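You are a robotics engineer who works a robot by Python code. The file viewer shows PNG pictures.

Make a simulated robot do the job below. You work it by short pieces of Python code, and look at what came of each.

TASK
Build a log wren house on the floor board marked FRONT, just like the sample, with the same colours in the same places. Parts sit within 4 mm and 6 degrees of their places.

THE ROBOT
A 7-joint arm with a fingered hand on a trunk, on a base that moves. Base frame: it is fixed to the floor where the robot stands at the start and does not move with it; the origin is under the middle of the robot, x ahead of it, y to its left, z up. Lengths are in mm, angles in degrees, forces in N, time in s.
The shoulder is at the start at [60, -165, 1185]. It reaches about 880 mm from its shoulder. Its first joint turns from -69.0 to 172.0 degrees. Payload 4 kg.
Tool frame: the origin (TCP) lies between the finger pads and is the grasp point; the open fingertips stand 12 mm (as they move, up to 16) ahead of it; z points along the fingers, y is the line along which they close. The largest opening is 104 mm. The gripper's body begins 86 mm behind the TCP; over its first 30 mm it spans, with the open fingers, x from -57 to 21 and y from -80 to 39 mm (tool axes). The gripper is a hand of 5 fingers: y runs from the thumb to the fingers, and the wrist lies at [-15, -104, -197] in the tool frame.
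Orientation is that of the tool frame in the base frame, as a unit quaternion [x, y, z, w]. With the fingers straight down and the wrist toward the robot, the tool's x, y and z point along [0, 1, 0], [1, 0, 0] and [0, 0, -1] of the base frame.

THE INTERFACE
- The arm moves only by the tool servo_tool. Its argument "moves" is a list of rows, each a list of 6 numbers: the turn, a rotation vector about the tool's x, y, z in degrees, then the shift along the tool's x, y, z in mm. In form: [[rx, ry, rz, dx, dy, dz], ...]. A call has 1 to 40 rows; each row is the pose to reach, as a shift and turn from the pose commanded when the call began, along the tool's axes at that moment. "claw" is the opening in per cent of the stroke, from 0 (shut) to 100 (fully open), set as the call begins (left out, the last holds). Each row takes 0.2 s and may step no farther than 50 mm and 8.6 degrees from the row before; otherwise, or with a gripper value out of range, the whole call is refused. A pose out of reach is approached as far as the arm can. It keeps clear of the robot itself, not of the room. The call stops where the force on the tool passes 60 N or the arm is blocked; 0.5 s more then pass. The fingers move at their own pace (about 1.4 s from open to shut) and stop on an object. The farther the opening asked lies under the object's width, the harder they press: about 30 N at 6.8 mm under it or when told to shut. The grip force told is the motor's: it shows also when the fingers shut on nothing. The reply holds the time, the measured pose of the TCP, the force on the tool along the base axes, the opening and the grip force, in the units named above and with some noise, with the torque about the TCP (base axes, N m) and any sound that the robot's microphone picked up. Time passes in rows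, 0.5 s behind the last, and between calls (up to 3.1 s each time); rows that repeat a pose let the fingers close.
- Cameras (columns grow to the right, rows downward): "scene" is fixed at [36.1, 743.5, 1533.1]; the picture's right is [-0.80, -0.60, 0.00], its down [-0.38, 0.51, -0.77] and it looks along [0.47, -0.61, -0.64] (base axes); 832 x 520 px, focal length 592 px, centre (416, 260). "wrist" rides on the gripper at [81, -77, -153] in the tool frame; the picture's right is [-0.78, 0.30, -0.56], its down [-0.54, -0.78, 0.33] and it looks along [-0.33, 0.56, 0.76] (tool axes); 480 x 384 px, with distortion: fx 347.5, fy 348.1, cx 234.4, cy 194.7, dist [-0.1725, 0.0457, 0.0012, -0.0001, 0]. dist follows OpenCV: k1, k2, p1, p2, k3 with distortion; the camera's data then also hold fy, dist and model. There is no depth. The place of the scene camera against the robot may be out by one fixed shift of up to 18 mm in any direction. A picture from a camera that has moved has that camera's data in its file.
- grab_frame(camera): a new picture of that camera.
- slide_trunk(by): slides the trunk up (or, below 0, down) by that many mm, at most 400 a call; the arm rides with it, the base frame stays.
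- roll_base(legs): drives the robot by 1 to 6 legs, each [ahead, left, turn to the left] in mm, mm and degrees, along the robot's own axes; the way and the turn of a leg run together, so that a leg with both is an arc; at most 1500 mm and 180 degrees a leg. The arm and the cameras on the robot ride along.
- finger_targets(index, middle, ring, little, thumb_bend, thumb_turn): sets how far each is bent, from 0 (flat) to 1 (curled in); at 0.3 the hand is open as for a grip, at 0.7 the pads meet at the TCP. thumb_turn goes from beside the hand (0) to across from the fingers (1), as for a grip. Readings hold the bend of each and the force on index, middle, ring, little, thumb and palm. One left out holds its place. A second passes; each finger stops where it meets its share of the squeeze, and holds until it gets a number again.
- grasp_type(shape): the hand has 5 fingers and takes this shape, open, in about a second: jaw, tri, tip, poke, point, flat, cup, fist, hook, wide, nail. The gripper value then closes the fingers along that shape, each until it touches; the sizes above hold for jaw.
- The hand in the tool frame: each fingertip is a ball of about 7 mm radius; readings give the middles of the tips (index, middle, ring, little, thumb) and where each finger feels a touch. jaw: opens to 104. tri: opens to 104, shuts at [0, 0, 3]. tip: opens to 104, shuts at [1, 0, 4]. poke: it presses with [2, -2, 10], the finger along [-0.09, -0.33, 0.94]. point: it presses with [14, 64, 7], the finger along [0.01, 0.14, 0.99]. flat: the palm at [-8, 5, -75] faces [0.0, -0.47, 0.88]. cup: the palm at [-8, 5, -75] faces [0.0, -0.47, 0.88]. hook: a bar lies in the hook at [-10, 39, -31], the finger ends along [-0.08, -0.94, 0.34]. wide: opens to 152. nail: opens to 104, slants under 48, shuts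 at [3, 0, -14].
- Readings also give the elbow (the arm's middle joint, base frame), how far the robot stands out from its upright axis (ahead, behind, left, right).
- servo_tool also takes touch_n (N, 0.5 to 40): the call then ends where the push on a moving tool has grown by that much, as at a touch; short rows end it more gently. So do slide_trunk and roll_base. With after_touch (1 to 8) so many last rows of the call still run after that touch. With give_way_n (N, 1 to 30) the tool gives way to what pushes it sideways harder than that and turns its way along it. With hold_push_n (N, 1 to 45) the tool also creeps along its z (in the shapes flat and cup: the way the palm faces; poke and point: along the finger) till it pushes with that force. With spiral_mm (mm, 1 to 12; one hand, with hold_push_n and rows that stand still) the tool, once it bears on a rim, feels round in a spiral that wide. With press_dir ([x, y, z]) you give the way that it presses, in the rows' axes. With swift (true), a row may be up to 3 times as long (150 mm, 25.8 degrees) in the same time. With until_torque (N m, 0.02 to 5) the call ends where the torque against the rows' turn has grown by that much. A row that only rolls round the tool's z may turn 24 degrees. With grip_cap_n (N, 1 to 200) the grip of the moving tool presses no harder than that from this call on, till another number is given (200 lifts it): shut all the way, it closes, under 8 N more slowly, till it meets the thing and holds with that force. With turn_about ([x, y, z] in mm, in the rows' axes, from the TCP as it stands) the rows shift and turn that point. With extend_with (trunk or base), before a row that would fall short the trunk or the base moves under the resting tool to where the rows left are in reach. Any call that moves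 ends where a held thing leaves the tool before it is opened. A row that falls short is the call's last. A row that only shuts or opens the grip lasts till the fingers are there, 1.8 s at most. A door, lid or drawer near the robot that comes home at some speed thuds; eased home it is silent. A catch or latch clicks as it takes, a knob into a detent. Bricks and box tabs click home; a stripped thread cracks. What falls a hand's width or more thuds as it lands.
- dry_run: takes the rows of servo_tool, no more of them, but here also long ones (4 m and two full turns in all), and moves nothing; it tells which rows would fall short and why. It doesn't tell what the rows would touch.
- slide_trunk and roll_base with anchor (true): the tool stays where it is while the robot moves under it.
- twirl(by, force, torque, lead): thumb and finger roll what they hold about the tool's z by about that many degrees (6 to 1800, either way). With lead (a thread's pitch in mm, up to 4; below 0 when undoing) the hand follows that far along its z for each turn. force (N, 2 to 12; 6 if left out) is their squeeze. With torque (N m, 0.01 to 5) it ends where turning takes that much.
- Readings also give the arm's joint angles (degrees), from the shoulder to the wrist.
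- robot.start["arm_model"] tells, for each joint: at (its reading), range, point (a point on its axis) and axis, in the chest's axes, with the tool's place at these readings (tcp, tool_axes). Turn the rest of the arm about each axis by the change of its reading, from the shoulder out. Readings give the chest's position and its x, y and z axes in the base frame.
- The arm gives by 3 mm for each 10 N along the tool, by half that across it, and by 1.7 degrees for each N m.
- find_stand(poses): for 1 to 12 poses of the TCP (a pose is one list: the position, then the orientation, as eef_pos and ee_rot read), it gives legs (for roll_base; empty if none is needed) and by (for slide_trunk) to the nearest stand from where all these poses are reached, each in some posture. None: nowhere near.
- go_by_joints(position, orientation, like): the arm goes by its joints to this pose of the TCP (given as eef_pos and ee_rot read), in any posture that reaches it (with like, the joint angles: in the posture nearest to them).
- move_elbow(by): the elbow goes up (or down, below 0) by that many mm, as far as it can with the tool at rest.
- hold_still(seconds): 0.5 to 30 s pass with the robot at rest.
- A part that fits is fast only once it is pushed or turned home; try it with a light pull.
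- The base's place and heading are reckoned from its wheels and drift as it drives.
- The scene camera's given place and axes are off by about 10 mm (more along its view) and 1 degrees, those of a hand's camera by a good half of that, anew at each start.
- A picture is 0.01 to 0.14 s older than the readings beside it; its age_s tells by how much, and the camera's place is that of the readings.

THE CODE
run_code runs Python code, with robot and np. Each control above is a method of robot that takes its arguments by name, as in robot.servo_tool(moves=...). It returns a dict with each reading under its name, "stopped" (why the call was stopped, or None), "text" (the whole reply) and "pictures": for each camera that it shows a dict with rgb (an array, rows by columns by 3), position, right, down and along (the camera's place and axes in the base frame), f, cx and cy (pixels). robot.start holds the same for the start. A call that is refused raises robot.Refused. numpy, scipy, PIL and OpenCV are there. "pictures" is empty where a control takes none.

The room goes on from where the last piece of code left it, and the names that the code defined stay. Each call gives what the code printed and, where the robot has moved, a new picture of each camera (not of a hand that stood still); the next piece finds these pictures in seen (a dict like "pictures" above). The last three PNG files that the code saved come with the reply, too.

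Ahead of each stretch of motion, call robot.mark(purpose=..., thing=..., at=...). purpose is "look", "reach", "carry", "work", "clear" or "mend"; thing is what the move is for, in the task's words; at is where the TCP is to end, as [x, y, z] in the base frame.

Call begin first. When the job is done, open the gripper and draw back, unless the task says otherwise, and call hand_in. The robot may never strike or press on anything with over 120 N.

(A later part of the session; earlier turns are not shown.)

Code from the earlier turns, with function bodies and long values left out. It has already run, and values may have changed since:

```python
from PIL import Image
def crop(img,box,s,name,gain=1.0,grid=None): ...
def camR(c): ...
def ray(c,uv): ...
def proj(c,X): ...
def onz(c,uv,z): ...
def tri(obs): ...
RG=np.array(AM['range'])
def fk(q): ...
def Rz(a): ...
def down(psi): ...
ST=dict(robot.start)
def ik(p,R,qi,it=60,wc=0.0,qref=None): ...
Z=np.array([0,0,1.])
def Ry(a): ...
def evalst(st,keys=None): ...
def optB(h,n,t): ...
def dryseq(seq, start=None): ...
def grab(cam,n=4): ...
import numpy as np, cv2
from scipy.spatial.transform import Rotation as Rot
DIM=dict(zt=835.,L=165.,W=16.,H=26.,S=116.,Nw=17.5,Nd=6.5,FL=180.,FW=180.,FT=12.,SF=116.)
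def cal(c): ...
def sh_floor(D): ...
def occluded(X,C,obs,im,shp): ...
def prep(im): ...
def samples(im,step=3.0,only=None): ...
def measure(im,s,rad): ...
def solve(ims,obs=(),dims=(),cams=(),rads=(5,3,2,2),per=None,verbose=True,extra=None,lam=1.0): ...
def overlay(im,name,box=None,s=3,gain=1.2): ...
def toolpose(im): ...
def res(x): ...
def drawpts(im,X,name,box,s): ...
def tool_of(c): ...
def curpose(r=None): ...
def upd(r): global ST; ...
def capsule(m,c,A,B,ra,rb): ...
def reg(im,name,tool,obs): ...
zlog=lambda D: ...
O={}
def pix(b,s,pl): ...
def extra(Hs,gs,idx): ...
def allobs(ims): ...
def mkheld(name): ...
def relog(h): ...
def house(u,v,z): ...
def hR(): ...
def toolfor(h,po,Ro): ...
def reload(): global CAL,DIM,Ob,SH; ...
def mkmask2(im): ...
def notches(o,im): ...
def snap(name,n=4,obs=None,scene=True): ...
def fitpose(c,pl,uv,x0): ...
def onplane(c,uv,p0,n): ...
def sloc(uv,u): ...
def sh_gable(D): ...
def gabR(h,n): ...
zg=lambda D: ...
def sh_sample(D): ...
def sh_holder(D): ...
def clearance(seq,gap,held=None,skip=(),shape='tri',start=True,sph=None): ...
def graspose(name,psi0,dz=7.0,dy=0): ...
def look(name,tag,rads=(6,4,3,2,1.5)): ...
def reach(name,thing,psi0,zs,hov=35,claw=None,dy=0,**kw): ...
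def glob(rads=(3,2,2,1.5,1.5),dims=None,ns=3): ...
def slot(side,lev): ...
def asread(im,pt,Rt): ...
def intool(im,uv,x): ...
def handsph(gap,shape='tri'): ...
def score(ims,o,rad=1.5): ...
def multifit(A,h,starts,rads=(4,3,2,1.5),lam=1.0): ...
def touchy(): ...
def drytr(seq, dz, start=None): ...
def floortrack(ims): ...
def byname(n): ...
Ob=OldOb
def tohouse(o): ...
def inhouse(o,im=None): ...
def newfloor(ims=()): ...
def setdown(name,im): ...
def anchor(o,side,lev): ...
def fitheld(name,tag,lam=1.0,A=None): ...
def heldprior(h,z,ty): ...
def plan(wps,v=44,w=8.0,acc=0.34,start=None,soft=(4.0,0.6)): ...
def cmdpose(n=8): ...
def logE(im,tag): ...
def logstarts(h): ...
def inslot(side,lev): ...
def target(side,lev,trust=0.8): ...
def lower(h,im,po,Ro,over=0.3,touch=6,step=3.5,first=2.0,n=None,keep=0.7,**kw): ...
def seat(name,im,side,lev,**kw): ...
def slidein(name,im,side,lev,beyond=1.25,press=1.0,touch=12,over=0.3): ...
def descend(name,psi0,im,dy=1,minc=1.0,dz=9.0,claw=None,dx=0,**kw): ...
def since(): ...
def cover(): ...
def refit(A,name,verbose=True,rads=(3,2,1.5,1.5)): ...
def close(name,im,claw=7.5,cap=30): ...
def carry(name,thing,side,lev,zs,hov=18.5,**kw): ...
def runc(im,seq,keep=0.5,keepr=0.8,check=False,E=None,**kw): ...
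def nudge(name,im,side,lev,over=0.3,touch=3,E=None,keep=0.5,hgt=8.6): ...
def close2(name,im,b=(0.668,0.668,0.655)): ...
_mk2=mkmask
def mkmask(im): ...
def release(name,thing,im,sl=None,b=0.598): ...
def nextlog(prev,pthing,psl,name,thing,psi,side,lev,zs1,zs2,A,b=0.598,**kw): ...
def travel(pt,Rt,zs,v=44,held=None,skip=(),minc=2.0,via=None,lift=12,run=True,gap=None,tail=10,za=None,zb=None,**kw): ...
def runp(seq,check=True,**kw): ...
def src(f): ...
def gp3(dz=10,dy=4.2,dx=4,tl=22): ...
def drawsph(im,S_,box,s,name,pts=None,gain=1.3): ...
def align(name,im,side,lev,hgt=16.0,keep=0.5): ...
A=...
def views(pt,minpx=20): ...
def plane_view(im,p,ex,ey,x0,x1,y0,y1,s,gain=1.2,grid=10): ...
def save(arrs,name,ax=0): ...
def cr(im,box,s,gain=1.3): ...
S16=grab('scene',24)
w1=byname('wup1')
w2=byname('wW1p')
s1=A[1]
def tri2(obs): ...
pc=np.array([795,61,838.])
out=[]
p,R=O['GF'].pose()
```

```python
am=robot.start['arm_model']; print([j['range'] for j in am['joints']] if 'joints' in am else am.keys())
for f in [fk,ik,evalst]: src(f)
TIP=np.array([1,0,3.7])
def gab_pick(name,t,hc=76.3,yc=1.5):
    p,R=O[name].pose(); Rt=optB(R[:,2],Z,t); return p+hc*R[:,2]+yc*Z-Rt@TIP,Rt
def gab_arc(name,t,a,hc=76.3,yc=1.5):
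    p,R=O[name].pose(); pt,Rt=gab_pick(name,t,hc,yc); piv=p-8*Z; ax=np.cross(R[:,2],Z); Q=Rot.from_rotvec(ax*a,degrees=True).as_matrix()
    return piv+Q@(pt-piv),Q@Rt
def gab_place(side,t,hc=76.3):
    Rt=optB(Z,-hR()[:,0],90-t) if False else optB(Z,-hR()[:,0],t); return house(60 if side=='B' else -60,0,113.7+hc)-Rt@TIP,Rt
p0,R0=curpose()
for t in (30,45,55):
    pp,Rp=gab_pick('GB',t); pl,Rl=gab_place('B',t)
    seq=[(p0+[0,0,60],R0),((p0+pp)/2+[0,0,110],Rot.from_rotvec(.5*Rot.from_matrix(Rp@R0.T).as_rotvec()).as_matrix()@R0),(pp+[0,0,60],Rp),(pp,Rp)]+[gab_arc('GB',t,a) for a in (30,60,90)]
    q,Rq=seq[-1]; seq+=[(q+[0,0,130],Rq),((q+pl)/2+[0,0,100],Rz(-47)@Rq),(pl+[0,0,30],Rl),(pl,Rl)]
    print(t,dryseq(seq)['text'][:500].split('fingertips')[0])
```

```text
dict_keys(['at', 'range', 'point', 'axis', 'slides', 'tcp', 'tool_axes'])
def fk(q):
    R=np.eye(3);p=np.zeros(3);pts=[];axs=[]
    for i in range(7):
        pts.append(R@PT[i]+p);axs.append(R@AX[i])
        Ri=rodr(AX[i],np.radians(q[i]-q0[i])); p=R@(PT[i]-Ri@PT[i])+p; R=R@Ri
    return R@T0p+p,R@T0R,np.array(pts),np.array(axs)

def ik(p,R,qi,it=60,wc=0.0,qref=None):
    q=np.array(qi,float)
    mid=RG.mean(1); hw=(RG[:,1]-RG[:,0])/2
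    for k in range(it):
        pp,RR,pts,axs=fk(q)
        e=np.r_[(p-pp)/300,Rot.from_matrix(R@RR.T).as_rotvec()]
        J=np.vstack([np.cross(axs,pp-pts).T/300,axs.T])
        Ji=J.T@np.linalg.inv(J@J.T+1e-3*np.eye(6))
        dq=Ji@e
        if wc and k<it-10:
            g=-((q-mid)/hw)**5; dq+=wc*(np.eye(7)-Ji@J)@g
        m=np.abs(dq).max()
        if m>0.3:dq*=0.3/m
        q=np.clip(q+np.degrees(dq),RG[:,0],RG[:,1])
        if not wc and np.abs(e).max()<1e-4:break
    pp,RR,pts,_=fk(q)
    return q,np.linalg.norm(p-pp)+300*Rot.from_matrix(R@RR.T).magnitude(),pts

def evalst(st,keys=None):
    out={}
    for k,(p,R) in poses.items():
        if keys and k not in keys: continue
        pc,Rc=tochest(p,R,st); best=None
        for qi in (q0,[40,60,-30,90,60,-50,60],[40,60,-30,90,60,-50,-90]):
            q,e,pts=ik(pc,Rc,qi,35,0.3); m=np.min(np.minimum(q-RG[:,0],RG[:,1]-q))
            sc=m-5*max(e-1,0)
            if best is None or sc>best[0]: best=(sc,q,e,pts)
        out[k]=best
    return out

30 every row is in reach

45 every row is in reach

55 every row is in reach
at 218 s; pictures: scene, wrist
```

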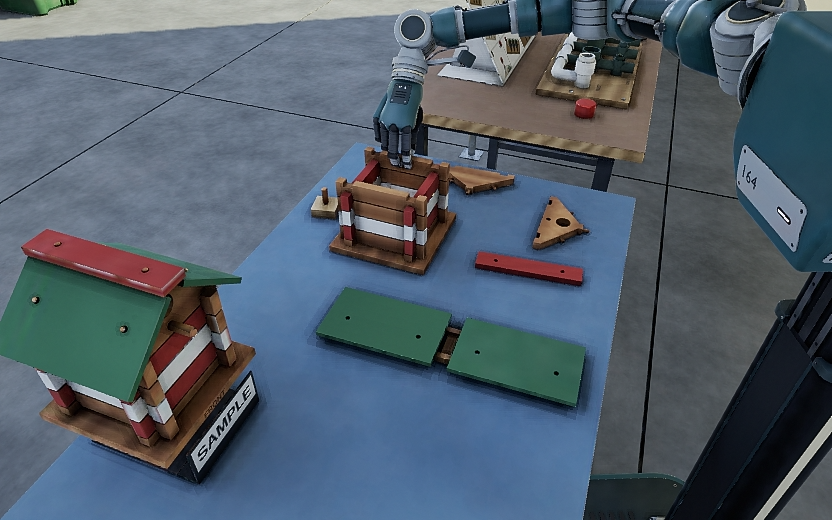

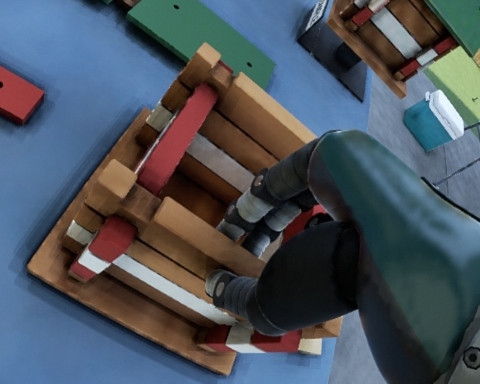

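```python
print(RG.tolist()); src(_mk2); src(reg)
for t in (20,30,45):
    pp,Rp=gab_pick('GB',t); print(t,clearance([(pp-45*Rp[:,2],Rp),(pp,Rp)],30,shape='tip',start=False,skip=('B4',)))
    pp,Rp=gab_pick('GF',t); print(t,clearance([(pp-45*Rp[:,2],Rp),(pp,Rp)],30,shape='tip',start=False,skip=('B4',)))
pp,Rp=gab_pick('GB',30); p0,R0=curpose()
mid=Rot.from_rotvec(.5*Rot.from_matrix(Rp@R0.T).as_rotvec()).as_matrix()@R0
base=[(p0+[0,0,60],R0),((p0+pp)/2+[0,0,110],mid),(pp+[0,0,60],Rp),(pp,Rp)]
arc=[(gab_arc('GB',30,a)[0],Rp) for a in (30,60,90)]; q,Rq=arc[-1]
for tl in (0,15,30,45):
    Rl=down(106.4)@Ry(-tl); pl=house(60,0,190)
    print(tl,dryseq(base+arc+[(q+[0,0,150],Rq),((q+pl)/2+[0,0,100],Rz(43)@Rq),(pl+[0,0,30],Rl),(pl,Rl)])['text'][:400].split('fingertips')[0])
```

```text
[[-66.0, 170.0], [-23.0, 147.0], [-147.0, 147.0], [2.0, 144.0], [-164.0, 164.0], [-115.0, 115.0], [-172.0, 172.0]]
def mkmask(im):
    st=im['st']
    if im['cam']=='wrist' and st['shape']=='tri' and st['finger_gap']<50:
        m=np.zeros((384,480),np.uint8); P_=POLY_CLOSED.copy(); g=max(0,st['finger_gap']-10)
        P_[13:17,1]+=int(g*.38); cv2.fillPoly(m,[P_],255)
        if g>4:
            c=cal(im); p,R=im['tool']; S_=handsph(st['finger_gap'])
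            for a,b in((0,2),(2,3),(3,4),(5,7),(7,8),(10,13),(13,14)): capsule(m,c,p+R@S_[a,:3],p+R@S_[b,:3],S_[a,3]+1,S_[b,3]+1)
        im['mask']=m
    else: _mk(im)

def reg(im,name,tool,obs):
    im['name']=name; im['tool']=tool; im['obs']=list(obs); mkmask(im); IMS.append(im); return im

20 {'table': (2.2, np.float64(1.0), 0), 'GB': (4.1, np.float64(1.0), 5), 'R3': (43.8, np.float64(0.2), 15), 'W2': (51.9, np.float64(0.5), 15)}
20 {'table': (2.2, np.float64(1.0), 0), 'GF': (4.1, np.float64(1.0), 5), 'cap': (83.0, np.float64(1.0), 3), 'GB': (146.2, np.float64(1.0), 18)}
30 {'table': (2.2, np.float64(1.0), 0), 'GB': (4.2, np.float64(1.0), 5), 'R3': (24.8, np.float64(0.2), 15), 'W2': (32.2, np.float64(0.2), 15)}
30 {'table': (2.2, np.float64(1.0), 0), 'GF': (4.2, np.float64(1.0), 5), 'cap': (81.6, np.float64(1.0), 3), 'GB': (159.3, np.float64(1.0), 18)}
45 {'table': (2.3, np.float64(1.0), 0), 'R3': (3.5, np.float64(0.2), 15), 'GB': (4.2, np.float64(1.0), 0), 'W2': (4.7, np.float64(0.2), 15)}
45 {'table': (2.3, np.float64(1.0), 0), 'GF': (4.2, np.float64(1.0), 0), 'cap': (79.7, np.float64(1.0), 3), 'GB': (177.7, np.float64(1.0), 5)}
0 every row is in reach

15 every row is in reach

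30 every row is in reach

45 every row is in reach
at 218 s; pictures: scene, wrist
```

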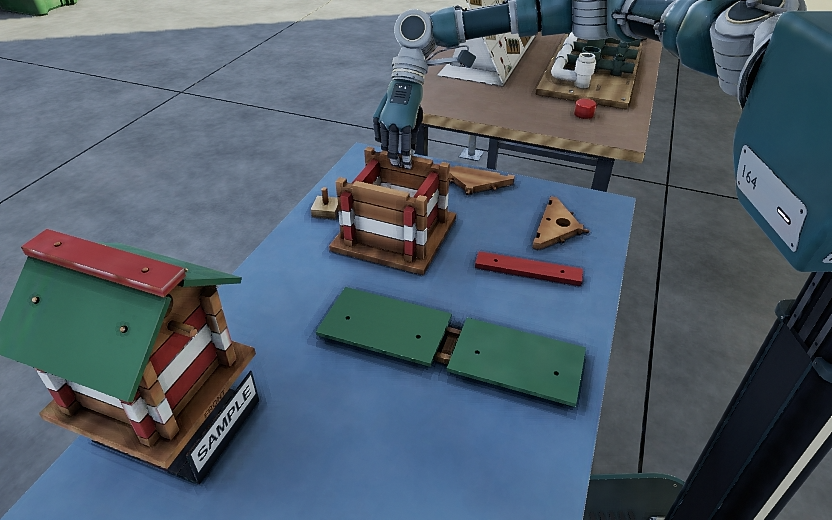

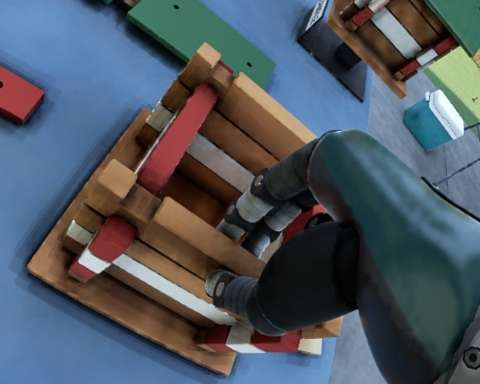

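```python
A=release('B4','brown log',A[0],('R',3)); cover()
pp,Rp=gab_pick('GB',25); p0,R0=curpose(); ph=pp-50*Rp[:,2]
sl=lambda Ra,Rb,t: Rot.from_rotvec(t*Rot.from_matrix(Rb@Ra.T).as_rotvec()).as_matrix()@Ra
w=[(p0+[0,0,12],R0),(p0+[0,0,45],R0),(np.r_[(p0*.3+pp*.7)[:2],1010],sl(R0,Rp,.6)),(pp+[0,0,110],Rp),(ph,Rp)]
seq=plan(w,start=(p0,R0),soft=(6,.7)); cl=clearance(seq,30); print(len(seq),cl,clearance(seq[-1:]*2,104,shape='tip',start=False))
assert min(v[0] for v in cl.values())>3
robot.mark(purpose='reach',thing='rear gable',at=pp.tolist()); runp(seq)
upd(robot.grasp_type(shape='tip')); print(ST['fingertips'],ST['bend'],ST['finger_gap'])
A,d=look('GB','a')
overlay(A[0],'w.png',s=2.5); overlay(A[1],'s.png',(400,50,620,260),5)
```

```text
rms {'wB4r': (0.23, 389), 'sB4r': (0.2, 217)}
B4 seated [array([-59.4, -59.8, 112.5]), array([ 60.6, -59.9, 112.5]), array([-0.,  0.,  1.])] F [0.2, 0.0, 0.4] 29.7 [[5.7, 21.0, 4.1], [-10.6, 21.1, 3.8], [-24.8, -6.4, -54.8], [-35.6, -8.3, -60.3], [-0.8, -22.7, 3.4]]
16 {'B4': (6.7, np.float64(0.2), 10), 'B1': (21.3, np.float64(0.2), 10), 'GB': (28.0, np.float64(16.0), 0), 'R3': (29.9, np.float64(16.0), 20)} {'R3': (29.9, np.float64(0.2), 15), 'B4': (40.2, np.float64(0.2), 15), 'GB': (43.6, np.float64(0.2), 5), 'W2': (46.0, np.float64(0.2), 15)}
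  ran 16 rows; exec err uvz [-1.   1.4 -1.2] [-0.05  0.05  0.1 ] F [0.8, 0.6, -0.7] q [ 56.  94. -97. 117.  16. -57.  73.] 
[[0.4, 58.1, 3.2], [-9.0, -4.1, -44.0], [-24.8, -6.4, -54.8], [-35.6, -8.3, -60.3], [0.0, -58.1, 2.6]] [0.31, 0.91, 0.95, 0.96, 0.33, 0.97] 98.2
rms {'wGBa': (0.25, 49), 'sGBa': (0.27, 4)}
GB moved [ 0.1 -0.   0. ] -0.4 sd [0.27 0.17 0.  ]
at 223 s; pictures: scene, wrist, w.png, s.png
```

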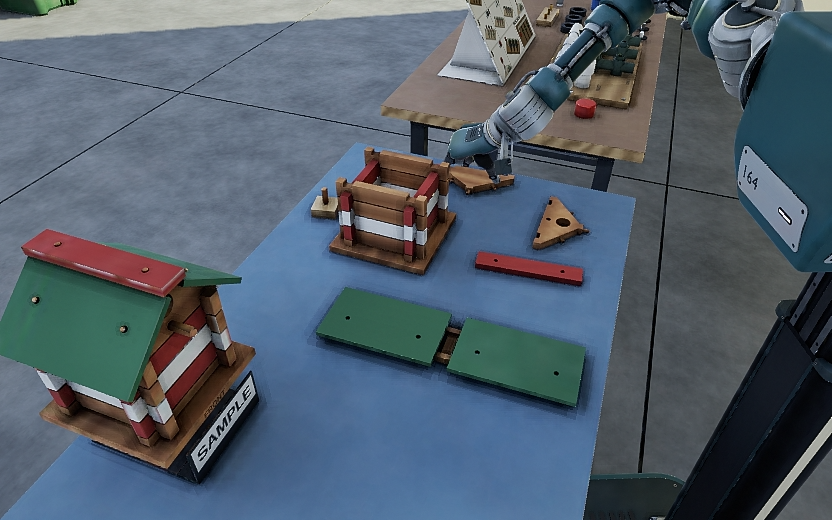

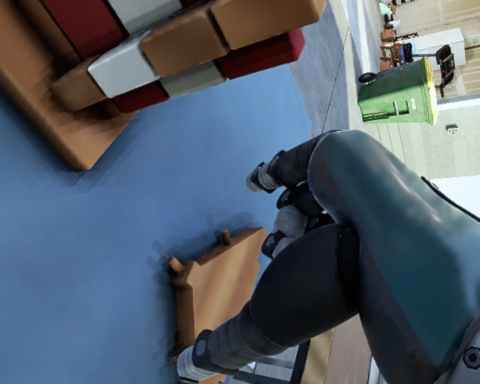

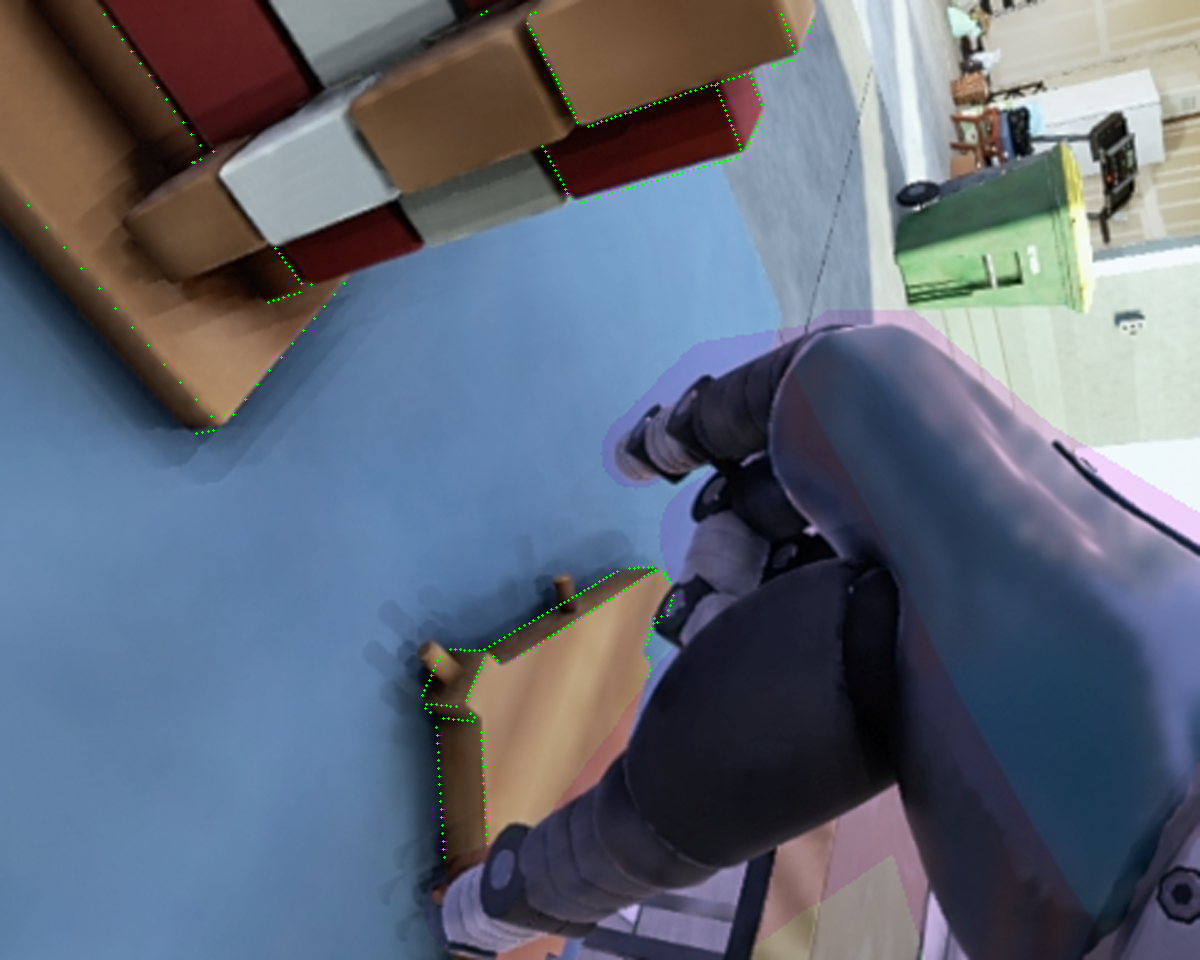

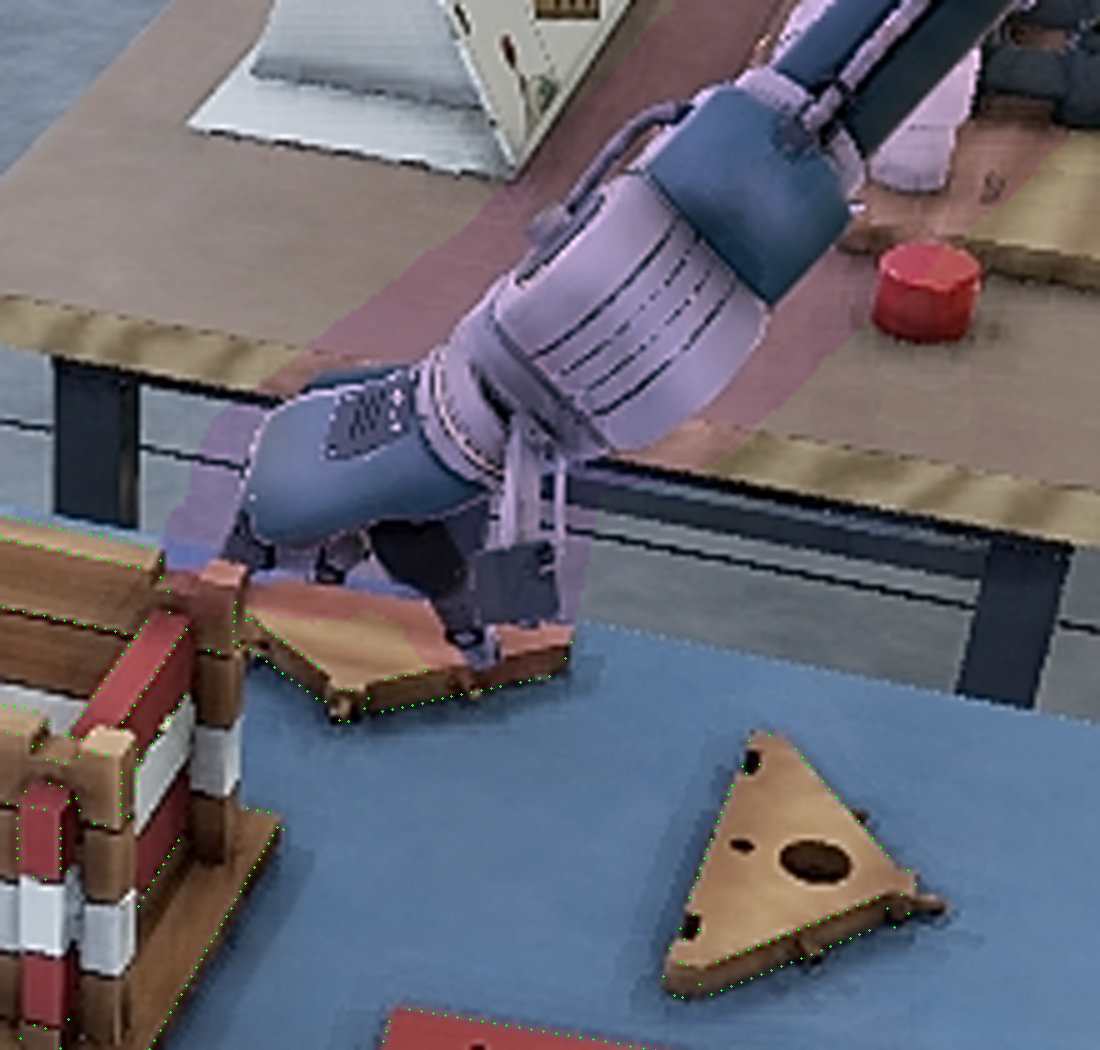

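```python
ims=[A[0],A[1],byname('wB4a'),byname('wB4g'),byname('sB4d'),byname('sR4r')]
for im in ims:
    im['obs']=[O['GB'] if o.name.startswith('GB') else O['GF'] if o.name.startswith('GF') else o for o in im['obs']]
D0=dict(DIM)
solve(ims,[O['GB'],O['GF']],dims=['GL','Ge','Gs','Gp','Gh'],rads=(3,2,1.5,1.5),per=(0.7,0.002))
print({k:round(float(DIM[k]),2) for k in ['GL','Ge','Gs','Gp','Gh']},O['GB'].p,O['GB'].yaw(),O['GF'].p,O['GF'].yaw())
overlay(A[0],'w.png',(150,215,280,384),7,gain=1.6)
p,R=O['GB'].pose()
save([plane_view(A[0],p+8*Z,R[:,0],R[:,2],-95,60,-8,100,8,gain=1.6),plane_view(A[0],p,R[:,0],R[:,2],-95,60,30,100,8,gain=1.6)],'a.png')
```

```text
rms {'wGBa': (0.3, 121), 'sGBa': (0.19, 207), 'wB4a': (0.24, 182), 'wB4g': (0.22, 169), 'sB4d': (0.2, 212), 'sR4r': (0.19, 217)}
{'GL': (np.float64(167.52), np.float64(0.58)), 'Ge': (np.float64(13.29), np.float64(0.28)), 'Gs': (np.float64(72.0), np.float64(0.47)), 'Gp': (np.float64(7.77), np.float64(0.3)), 'Gh': (np.float64(79.48), np.float64(0.44))}
{'GL': 167.52, 'Ge': 13.29, 'Gs': 72.0, 'Gp': 7.77, 'Gh': 79.48} [ 630.98 -249.39    0.  ] -160.4849864429966 [ 429.74 -173.43    0.  ] -73.67823894851996
at 223 s; pictures: w.png, a.png
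```

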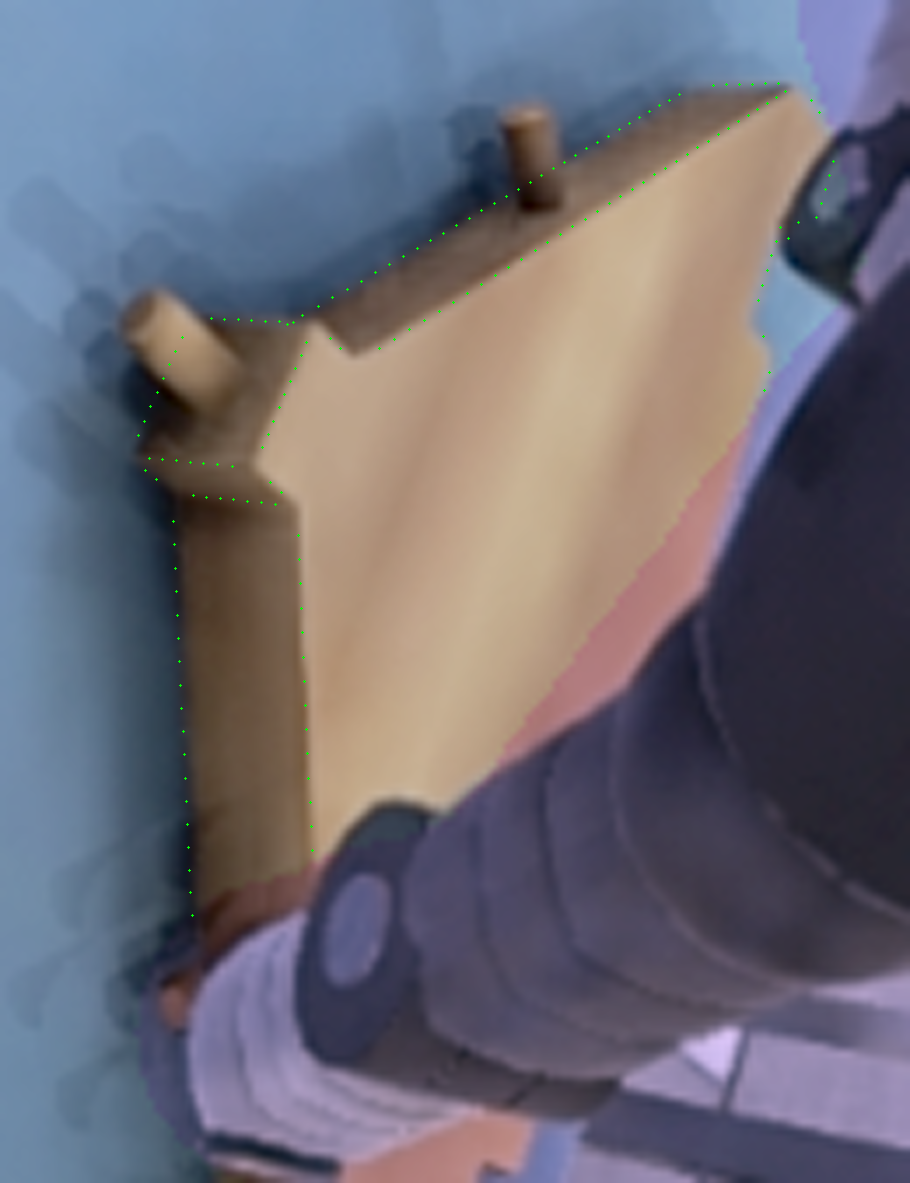

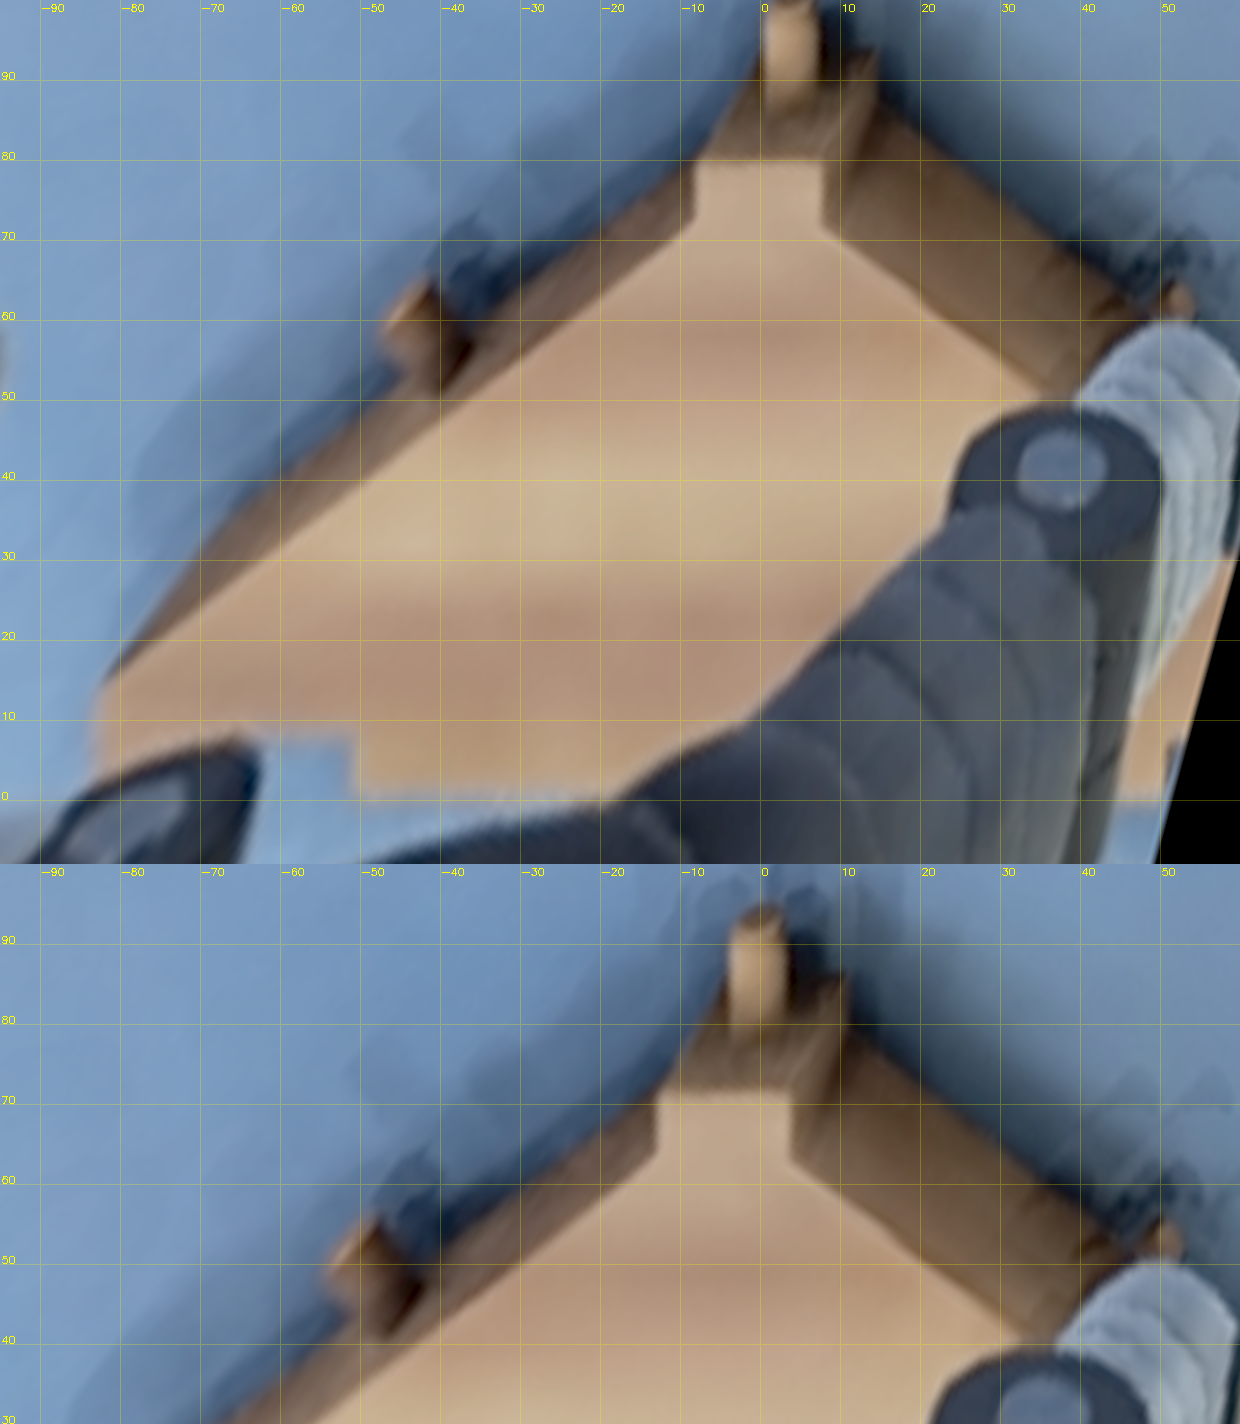

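```python
DIM.update(Gp=8.0,Gs=71.9,Gh=79.9,GL=167.8,Ge=13.0)
solve(A,[O['GB']],rads=(2,1.5,1.5),per=(0.7,0.002)); print(O['GB'].p,O['GB'].yaw())
TIP=np.array([0.4,0,3.5])
pp,Rp=gab_pick('GB',25,hc=76.0,yc=1.3); st=tooleff(A[0])
seq=plan([(pp-35*Rp[:,2],Rp),(pp-15*Rp[:,2],Rp),(pp,Rp)],v=16,start=st,acc=.6,soft=(3,.7)); print(len(seq))
runc(A[0],seq,keep=.5,check=True,claw=26); print(ST['finger forces'],ST['finger_gap'],ST['fingertips'])
A,d=look('GB','g',rads=(4,3,2,1.5))
def tipsin(o,im):
    te,Re=tooleff(im); p,R=o.pose(im) if o.held else o.pose(); return (np.array(ST['fingertips'])[[0,4]]@Re.T+te-p)@R
print(tipsin(O['GB'],A[0]).round(1))
overlay(A[0],'w.png',s=2.5)
```

```text
rms {'wGBa': (0.3, 123), 'sGBa': (0.19, 207)}
[ 631.14 -249.25    0.  ] -160.4636067435341
5
E wGBa [ 0.91  0.69 -0.33 -0.04  0.3  -0.16  1.08  1.84  0.16]
  ran 5 F [-0.2, 0.9, 1.0] M [-0.02, 0.01, -0.02] 
[0.0, 0.1, 0.0, 0.0, 0.0, 0.0] 27.2 [[0.2, 20.1, 3.8], [-9.2, -2.4, -48.9], [-24.8, -6.4, -54.8], [-36.0, -8.5, -61.5], [0.5, -20.7, 3.4]]
rms {'wGBg': (0.28, 30), 'sGBg': (0.33, 0)}
GB moved [-0.3  0.1  0. ] 1.2 sd [0.35 0.28 0.01]
[[-20.7   0.8  75. ]
 [ 20.    1.1  76.3]]
at 225 s; pictures: scene, wrist, w.png
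```

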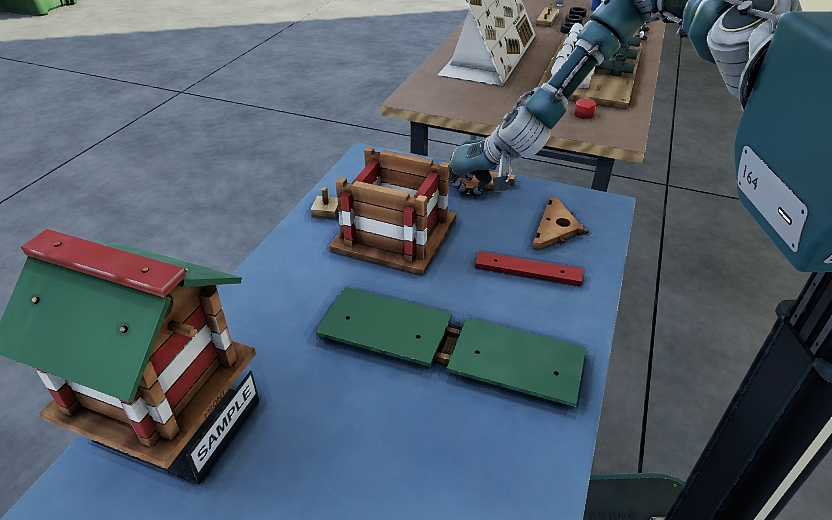

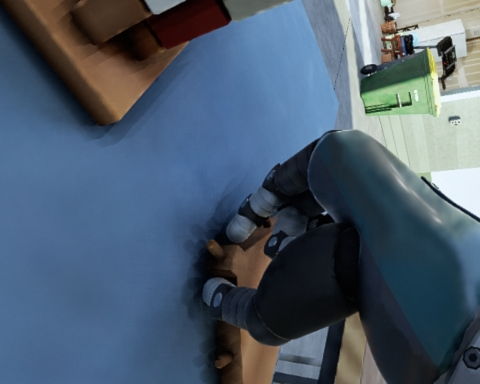

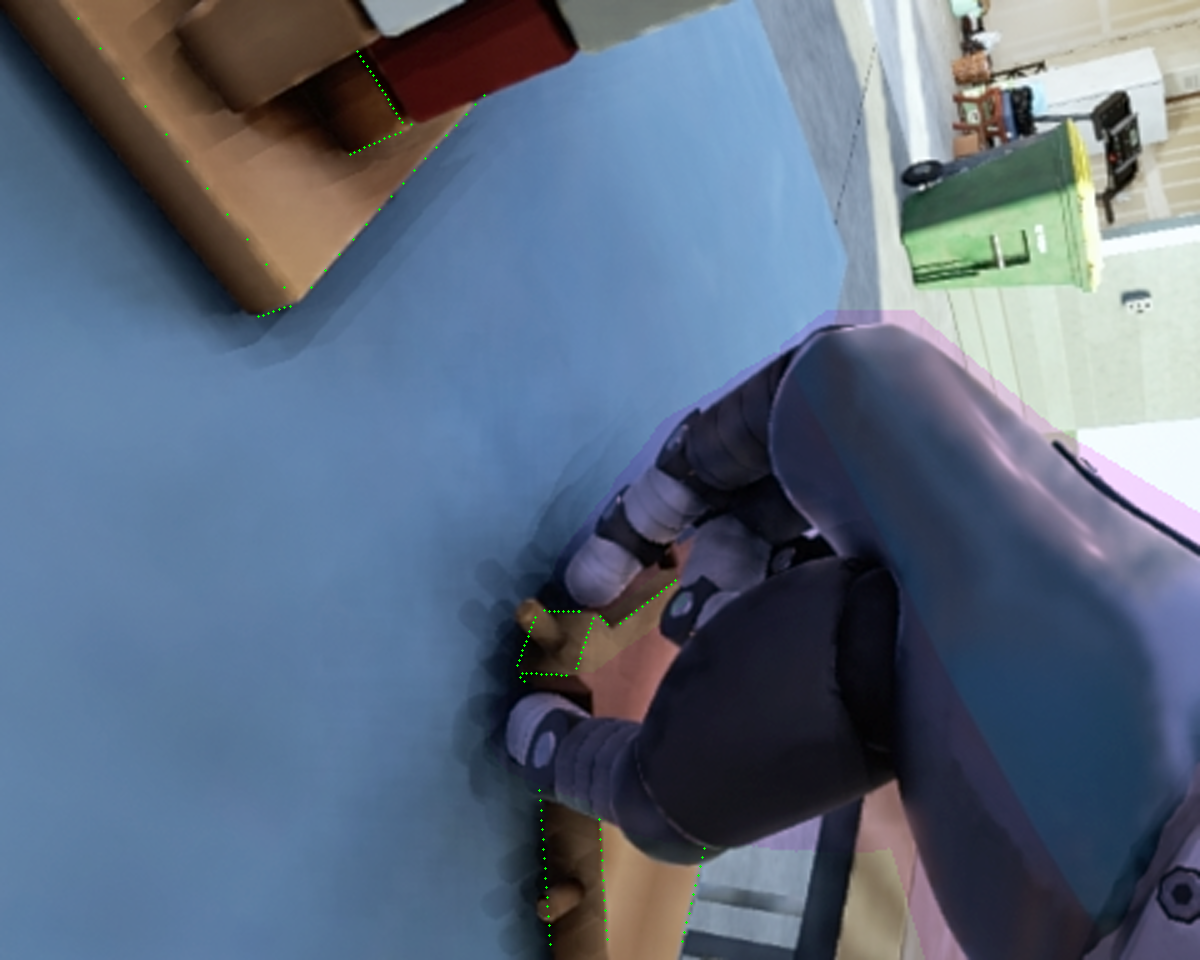

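```python
O['GB'].p=np.array([631.14,-249.25,0]); O['GB'].R=Rz(-160.46-O['GB'].yaw())@O['GB'].R; GB0=O['GB'].pose()
upd(robot.servo_tool(moves=[[0]*6],claw=0,grip_cap_n=4))
print(ST['finger forces'],ST['finger_gap'],ST['fingertips'],ST.get('touch'),ST['ft_force'],ST['grip_force'] if 'grip_force' in ST else list(ST))
A=snap('GBc'); solve(A,[],rads=(3,2),per=(0.7,0.002),verbose=False); print(tipsin(O['GB'],A[0]).round(1))
overlay(A[0],'w.png',(150,180,330,384),5,gain=1.8)
```

```text
[4.5, 0.0, 0.0, 0.0, 4.6, 0.1] 9.6 [[0.5, 12.5, 3.1], [-9.4, -2.8, -50.8], [-25.1, -7.0, -58.8], [-36.2, -8.1, -65.2], [-0.2, -14.4, 3.5]] [[0.1, 7.4, 3.4], None, None, None, [-0.3, -8.2, 3.9]] [-0.3, 0.3, -0.9] ['stopped', 'text', 'clock', 'eef_pos', 'ee_rot', 'ft_force', 'mean force', 'moment', 'finger_gap', 'finger_force', 'shape', 'bend', 'finger forces', 'fingertips', 'touch', 'joint angles', 'elbow', "joints allow a turn about the tool's z of", 'trunk travel left (down, up)', 'robot x, y, heading', 'stands out', 'chest position', 'chest axes']
[[-11.3   1.8  76.1]
 [ 15.6   1.8  75.3]]
at 226 s; pictures: scene, wrist, w.png
```

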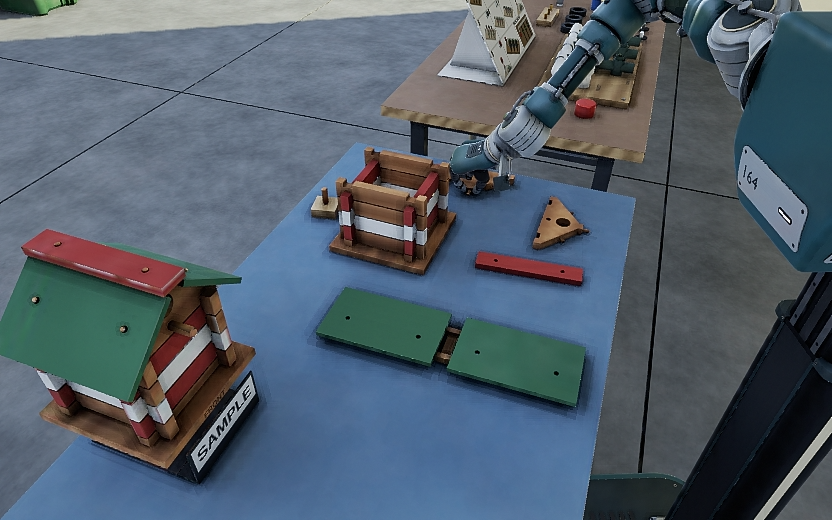

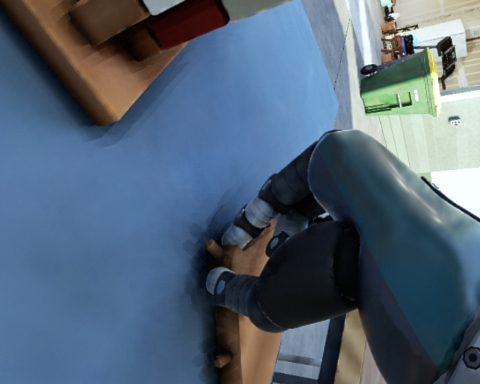

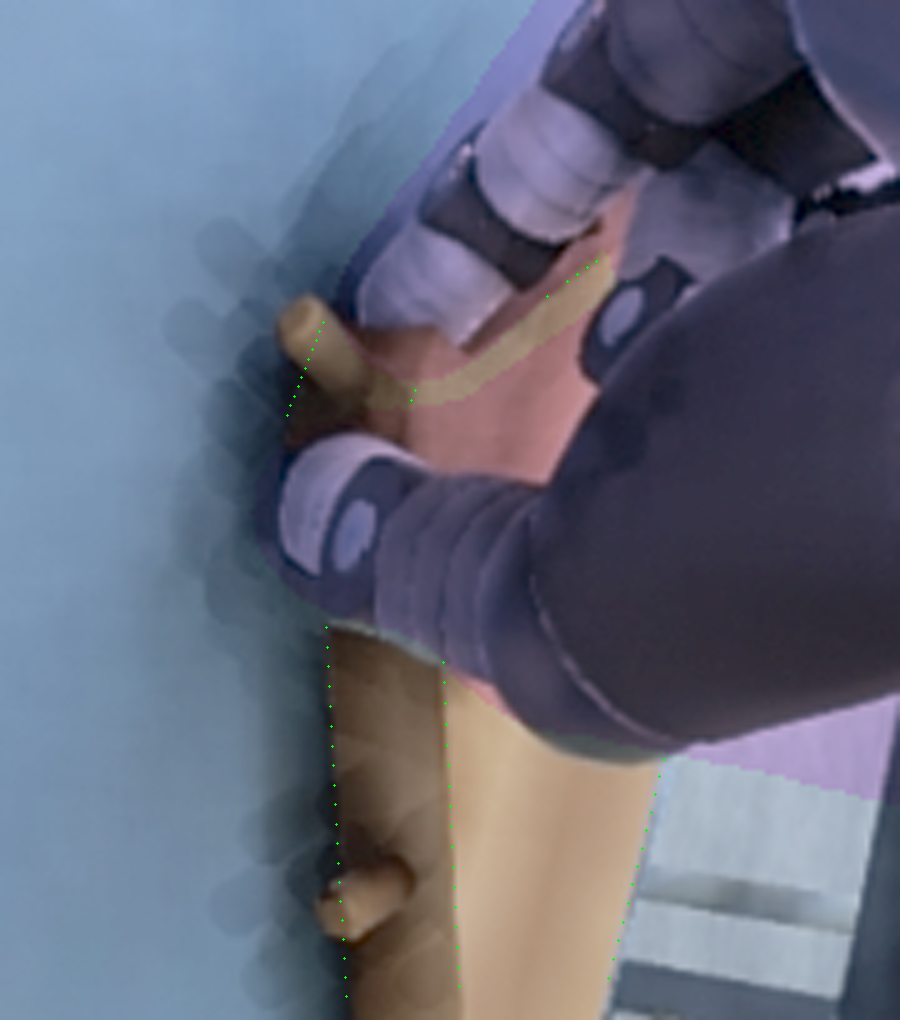

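```python
def arcp(G0,pc,a):
    p,R=G0; piv=p-8*Z; Q=Rot.from_rotvec(np.cross(R[:,2],Z)*a,degrees=True).as_matrix(); return piv+Q@(pc-piv),Q
te,Re=tooleff(A[0]); PC=te+Re@TIP; RG0=Re.copy()
seq=[(arcp(GB0,PC,a)[0]-Re@TIP,Re) for a in (2,6,12,19,26,32,36)]
robot.mark(purpose='carry',thing='rear gable',at=house(60,0,193).tolist())
runc(A[0],seq,keep=.5,check=True)
print(ST['finger forces'],ST['finger_gap'],ST['fingertips'],ST.get('touch'))
del O['GB']; A=snap('GBl')
crop(A[1]['rgb'],(420,90,560,220),7,'s.png',gain=1.4)
```

```text
E wGBc [-0.72  0.4   0.02  0.14  0.4  -0.06 -0.94  1.05  0.27]
  ran 7 F [0.4, 0.1, 0.0] M [0.01, 0.0, 0.01] 
[4.6, 0.0, 0.1, 0.0, 4.5, 0.0] 9.5 [[0.5, 12.5, 3.1], [-8.7, -2.3, -55.3], [-25.0, -6.4, -62.4], [-36.1, -5.5, -68.1], [-0.2, -14.4, 3.5]] [[0.8, 7.9, 3.9], None, None, None, [-0.2, -8.5, 2.9]]
at 228 s; pictures: scene, wrist, s.png
```

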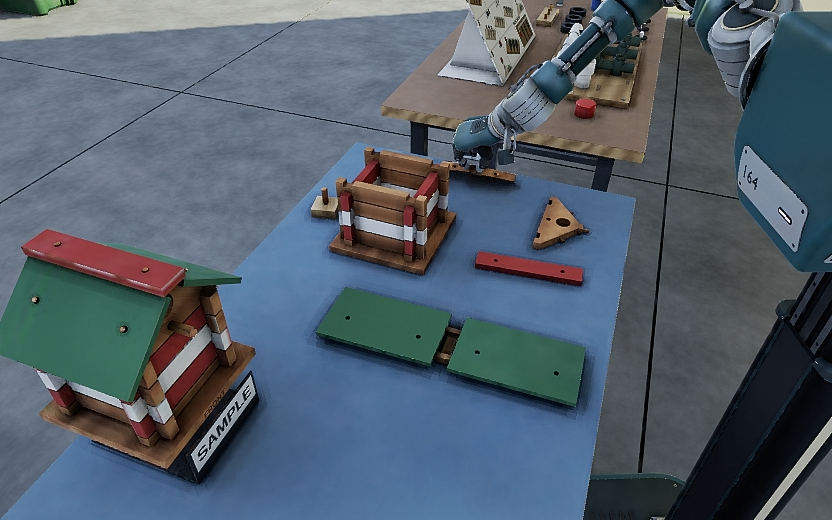

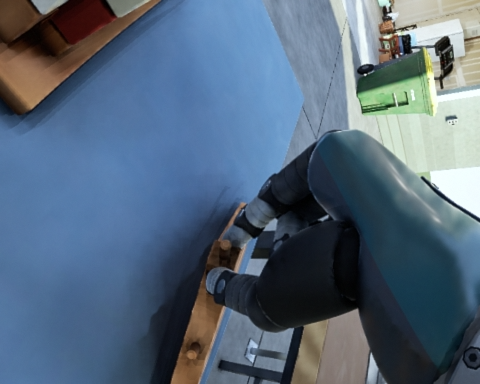

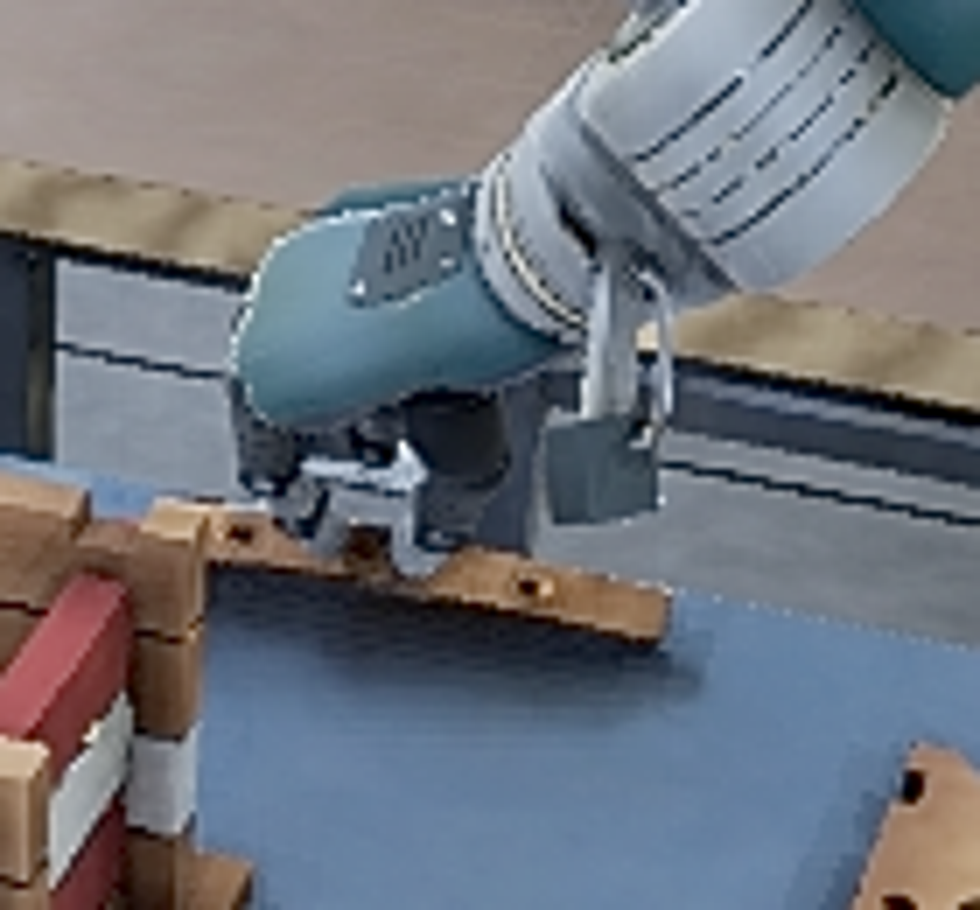

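```python
def heldgab(name,G0,pc,a,Re0,te0):
    # gable pivoted by a about the pinch line, in the tool frame
    p,R=G0; Q=Rot.from_rotvec(np.cross(R[:,2],Z)*a,degrees=True).as_matrix(); return Re0.T@(pc+Q@(p-pc)-te0),Re0.T@Q@R
TE0=PC-RG0@TIP
h=Ob('GBh','gable',*heldgab('GB',GB0,PC,36,RG0,TE0),held=True); O['GB']=h
for im in A: im['obs'].append(h)
solve(A,[],rads=(3,2),per=(0.7,0.002),verbose=False); solve(A,[h],rads=(4,3,2,1.5))
p,R=h.pose(A[0]); print('angle',np.degrees(np.arcsin(R[2,2])),'base z',(p-8*R[:,1])[2],tipsin(h,A[0]).round(1))
seq=[(arcp(GB0,PC,a)[0]-RG0@TIP,RG0) for a in (40,47,55,63,71,78,84,88,90)]
runc(A[0],seq,keep=.3,check=True)
print(ST['finger forces'],ST['finger_gap'],ST['fingertips'],ST.get('touch'))
h=Ob('GBh2','gable',*heldgab('GB',GB0,PC,88,RG0,TE0),held=True); O['GB']=h; DIM['lying']=0
A=snap('GBs'); solve(A,[],rads=(3,2),per=(0.7,0.002),verbose=False)
s=multifit(A,h,[heldgab('GB',GB0,PC,a,RG0,TE0) for a in range(66,94,3)]); solve(A,[h],rads=(1.5,1.5))
p,R=h.pose(A[0]); print('angle',np.degrees(np.arccos(R[2,1])),'roll',np.degrees(np.arcsin(R[2,0])),'base z',(p-8*R[:,1])[2],tipsin(h,A[0]).round(1),s)
overlay(A[0],'w.png',s=2.5); overlay(A[1],'s.png',(420,70,560,220),7)
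```

```text
rms {'wGBl': (0.19, 51), 'sGBl': (0.44, 4)}
angle 34.39332291259041 base z 818.3115703939976 [[-11.1   2.7  79.5]
 [ 15.8   3.3  78.1]]
E wGBl [ 1.12  0.25 -0.9   0.19  0.24 -0.14  1.11  0.2  -0.67]
  ran 9 F [0.4, -0.8, 1.2] M [0.01, -0.04, 0.02] 
[4.9, 0.0, 0.0, 0.0, 4.8, 0.0] 9.5 [[0.5, 12.5, 3.1], [-8.7, -2.3, -55.3], [-25.0, -6.4, -62.4], [-36.1, -5.5, -68.1], [-0.2, -14.4, 3.5]] [[1.0, 7.8, 4.7], None, None, None, [0.5, -7.8, 3.1]]
rms {'wGBs': (0.26, 102), 'sGBs': (0.36, 14)}
angle 85.72205230423904 roll 0.18129513034365533 base z 818.4958468313562 [[-11.3   0.4  78.1]
 [ 15.6   1.5  77.8]] 128.56500563045563
at 230 s; pictures: scene, wrist, w.png, s.png
```

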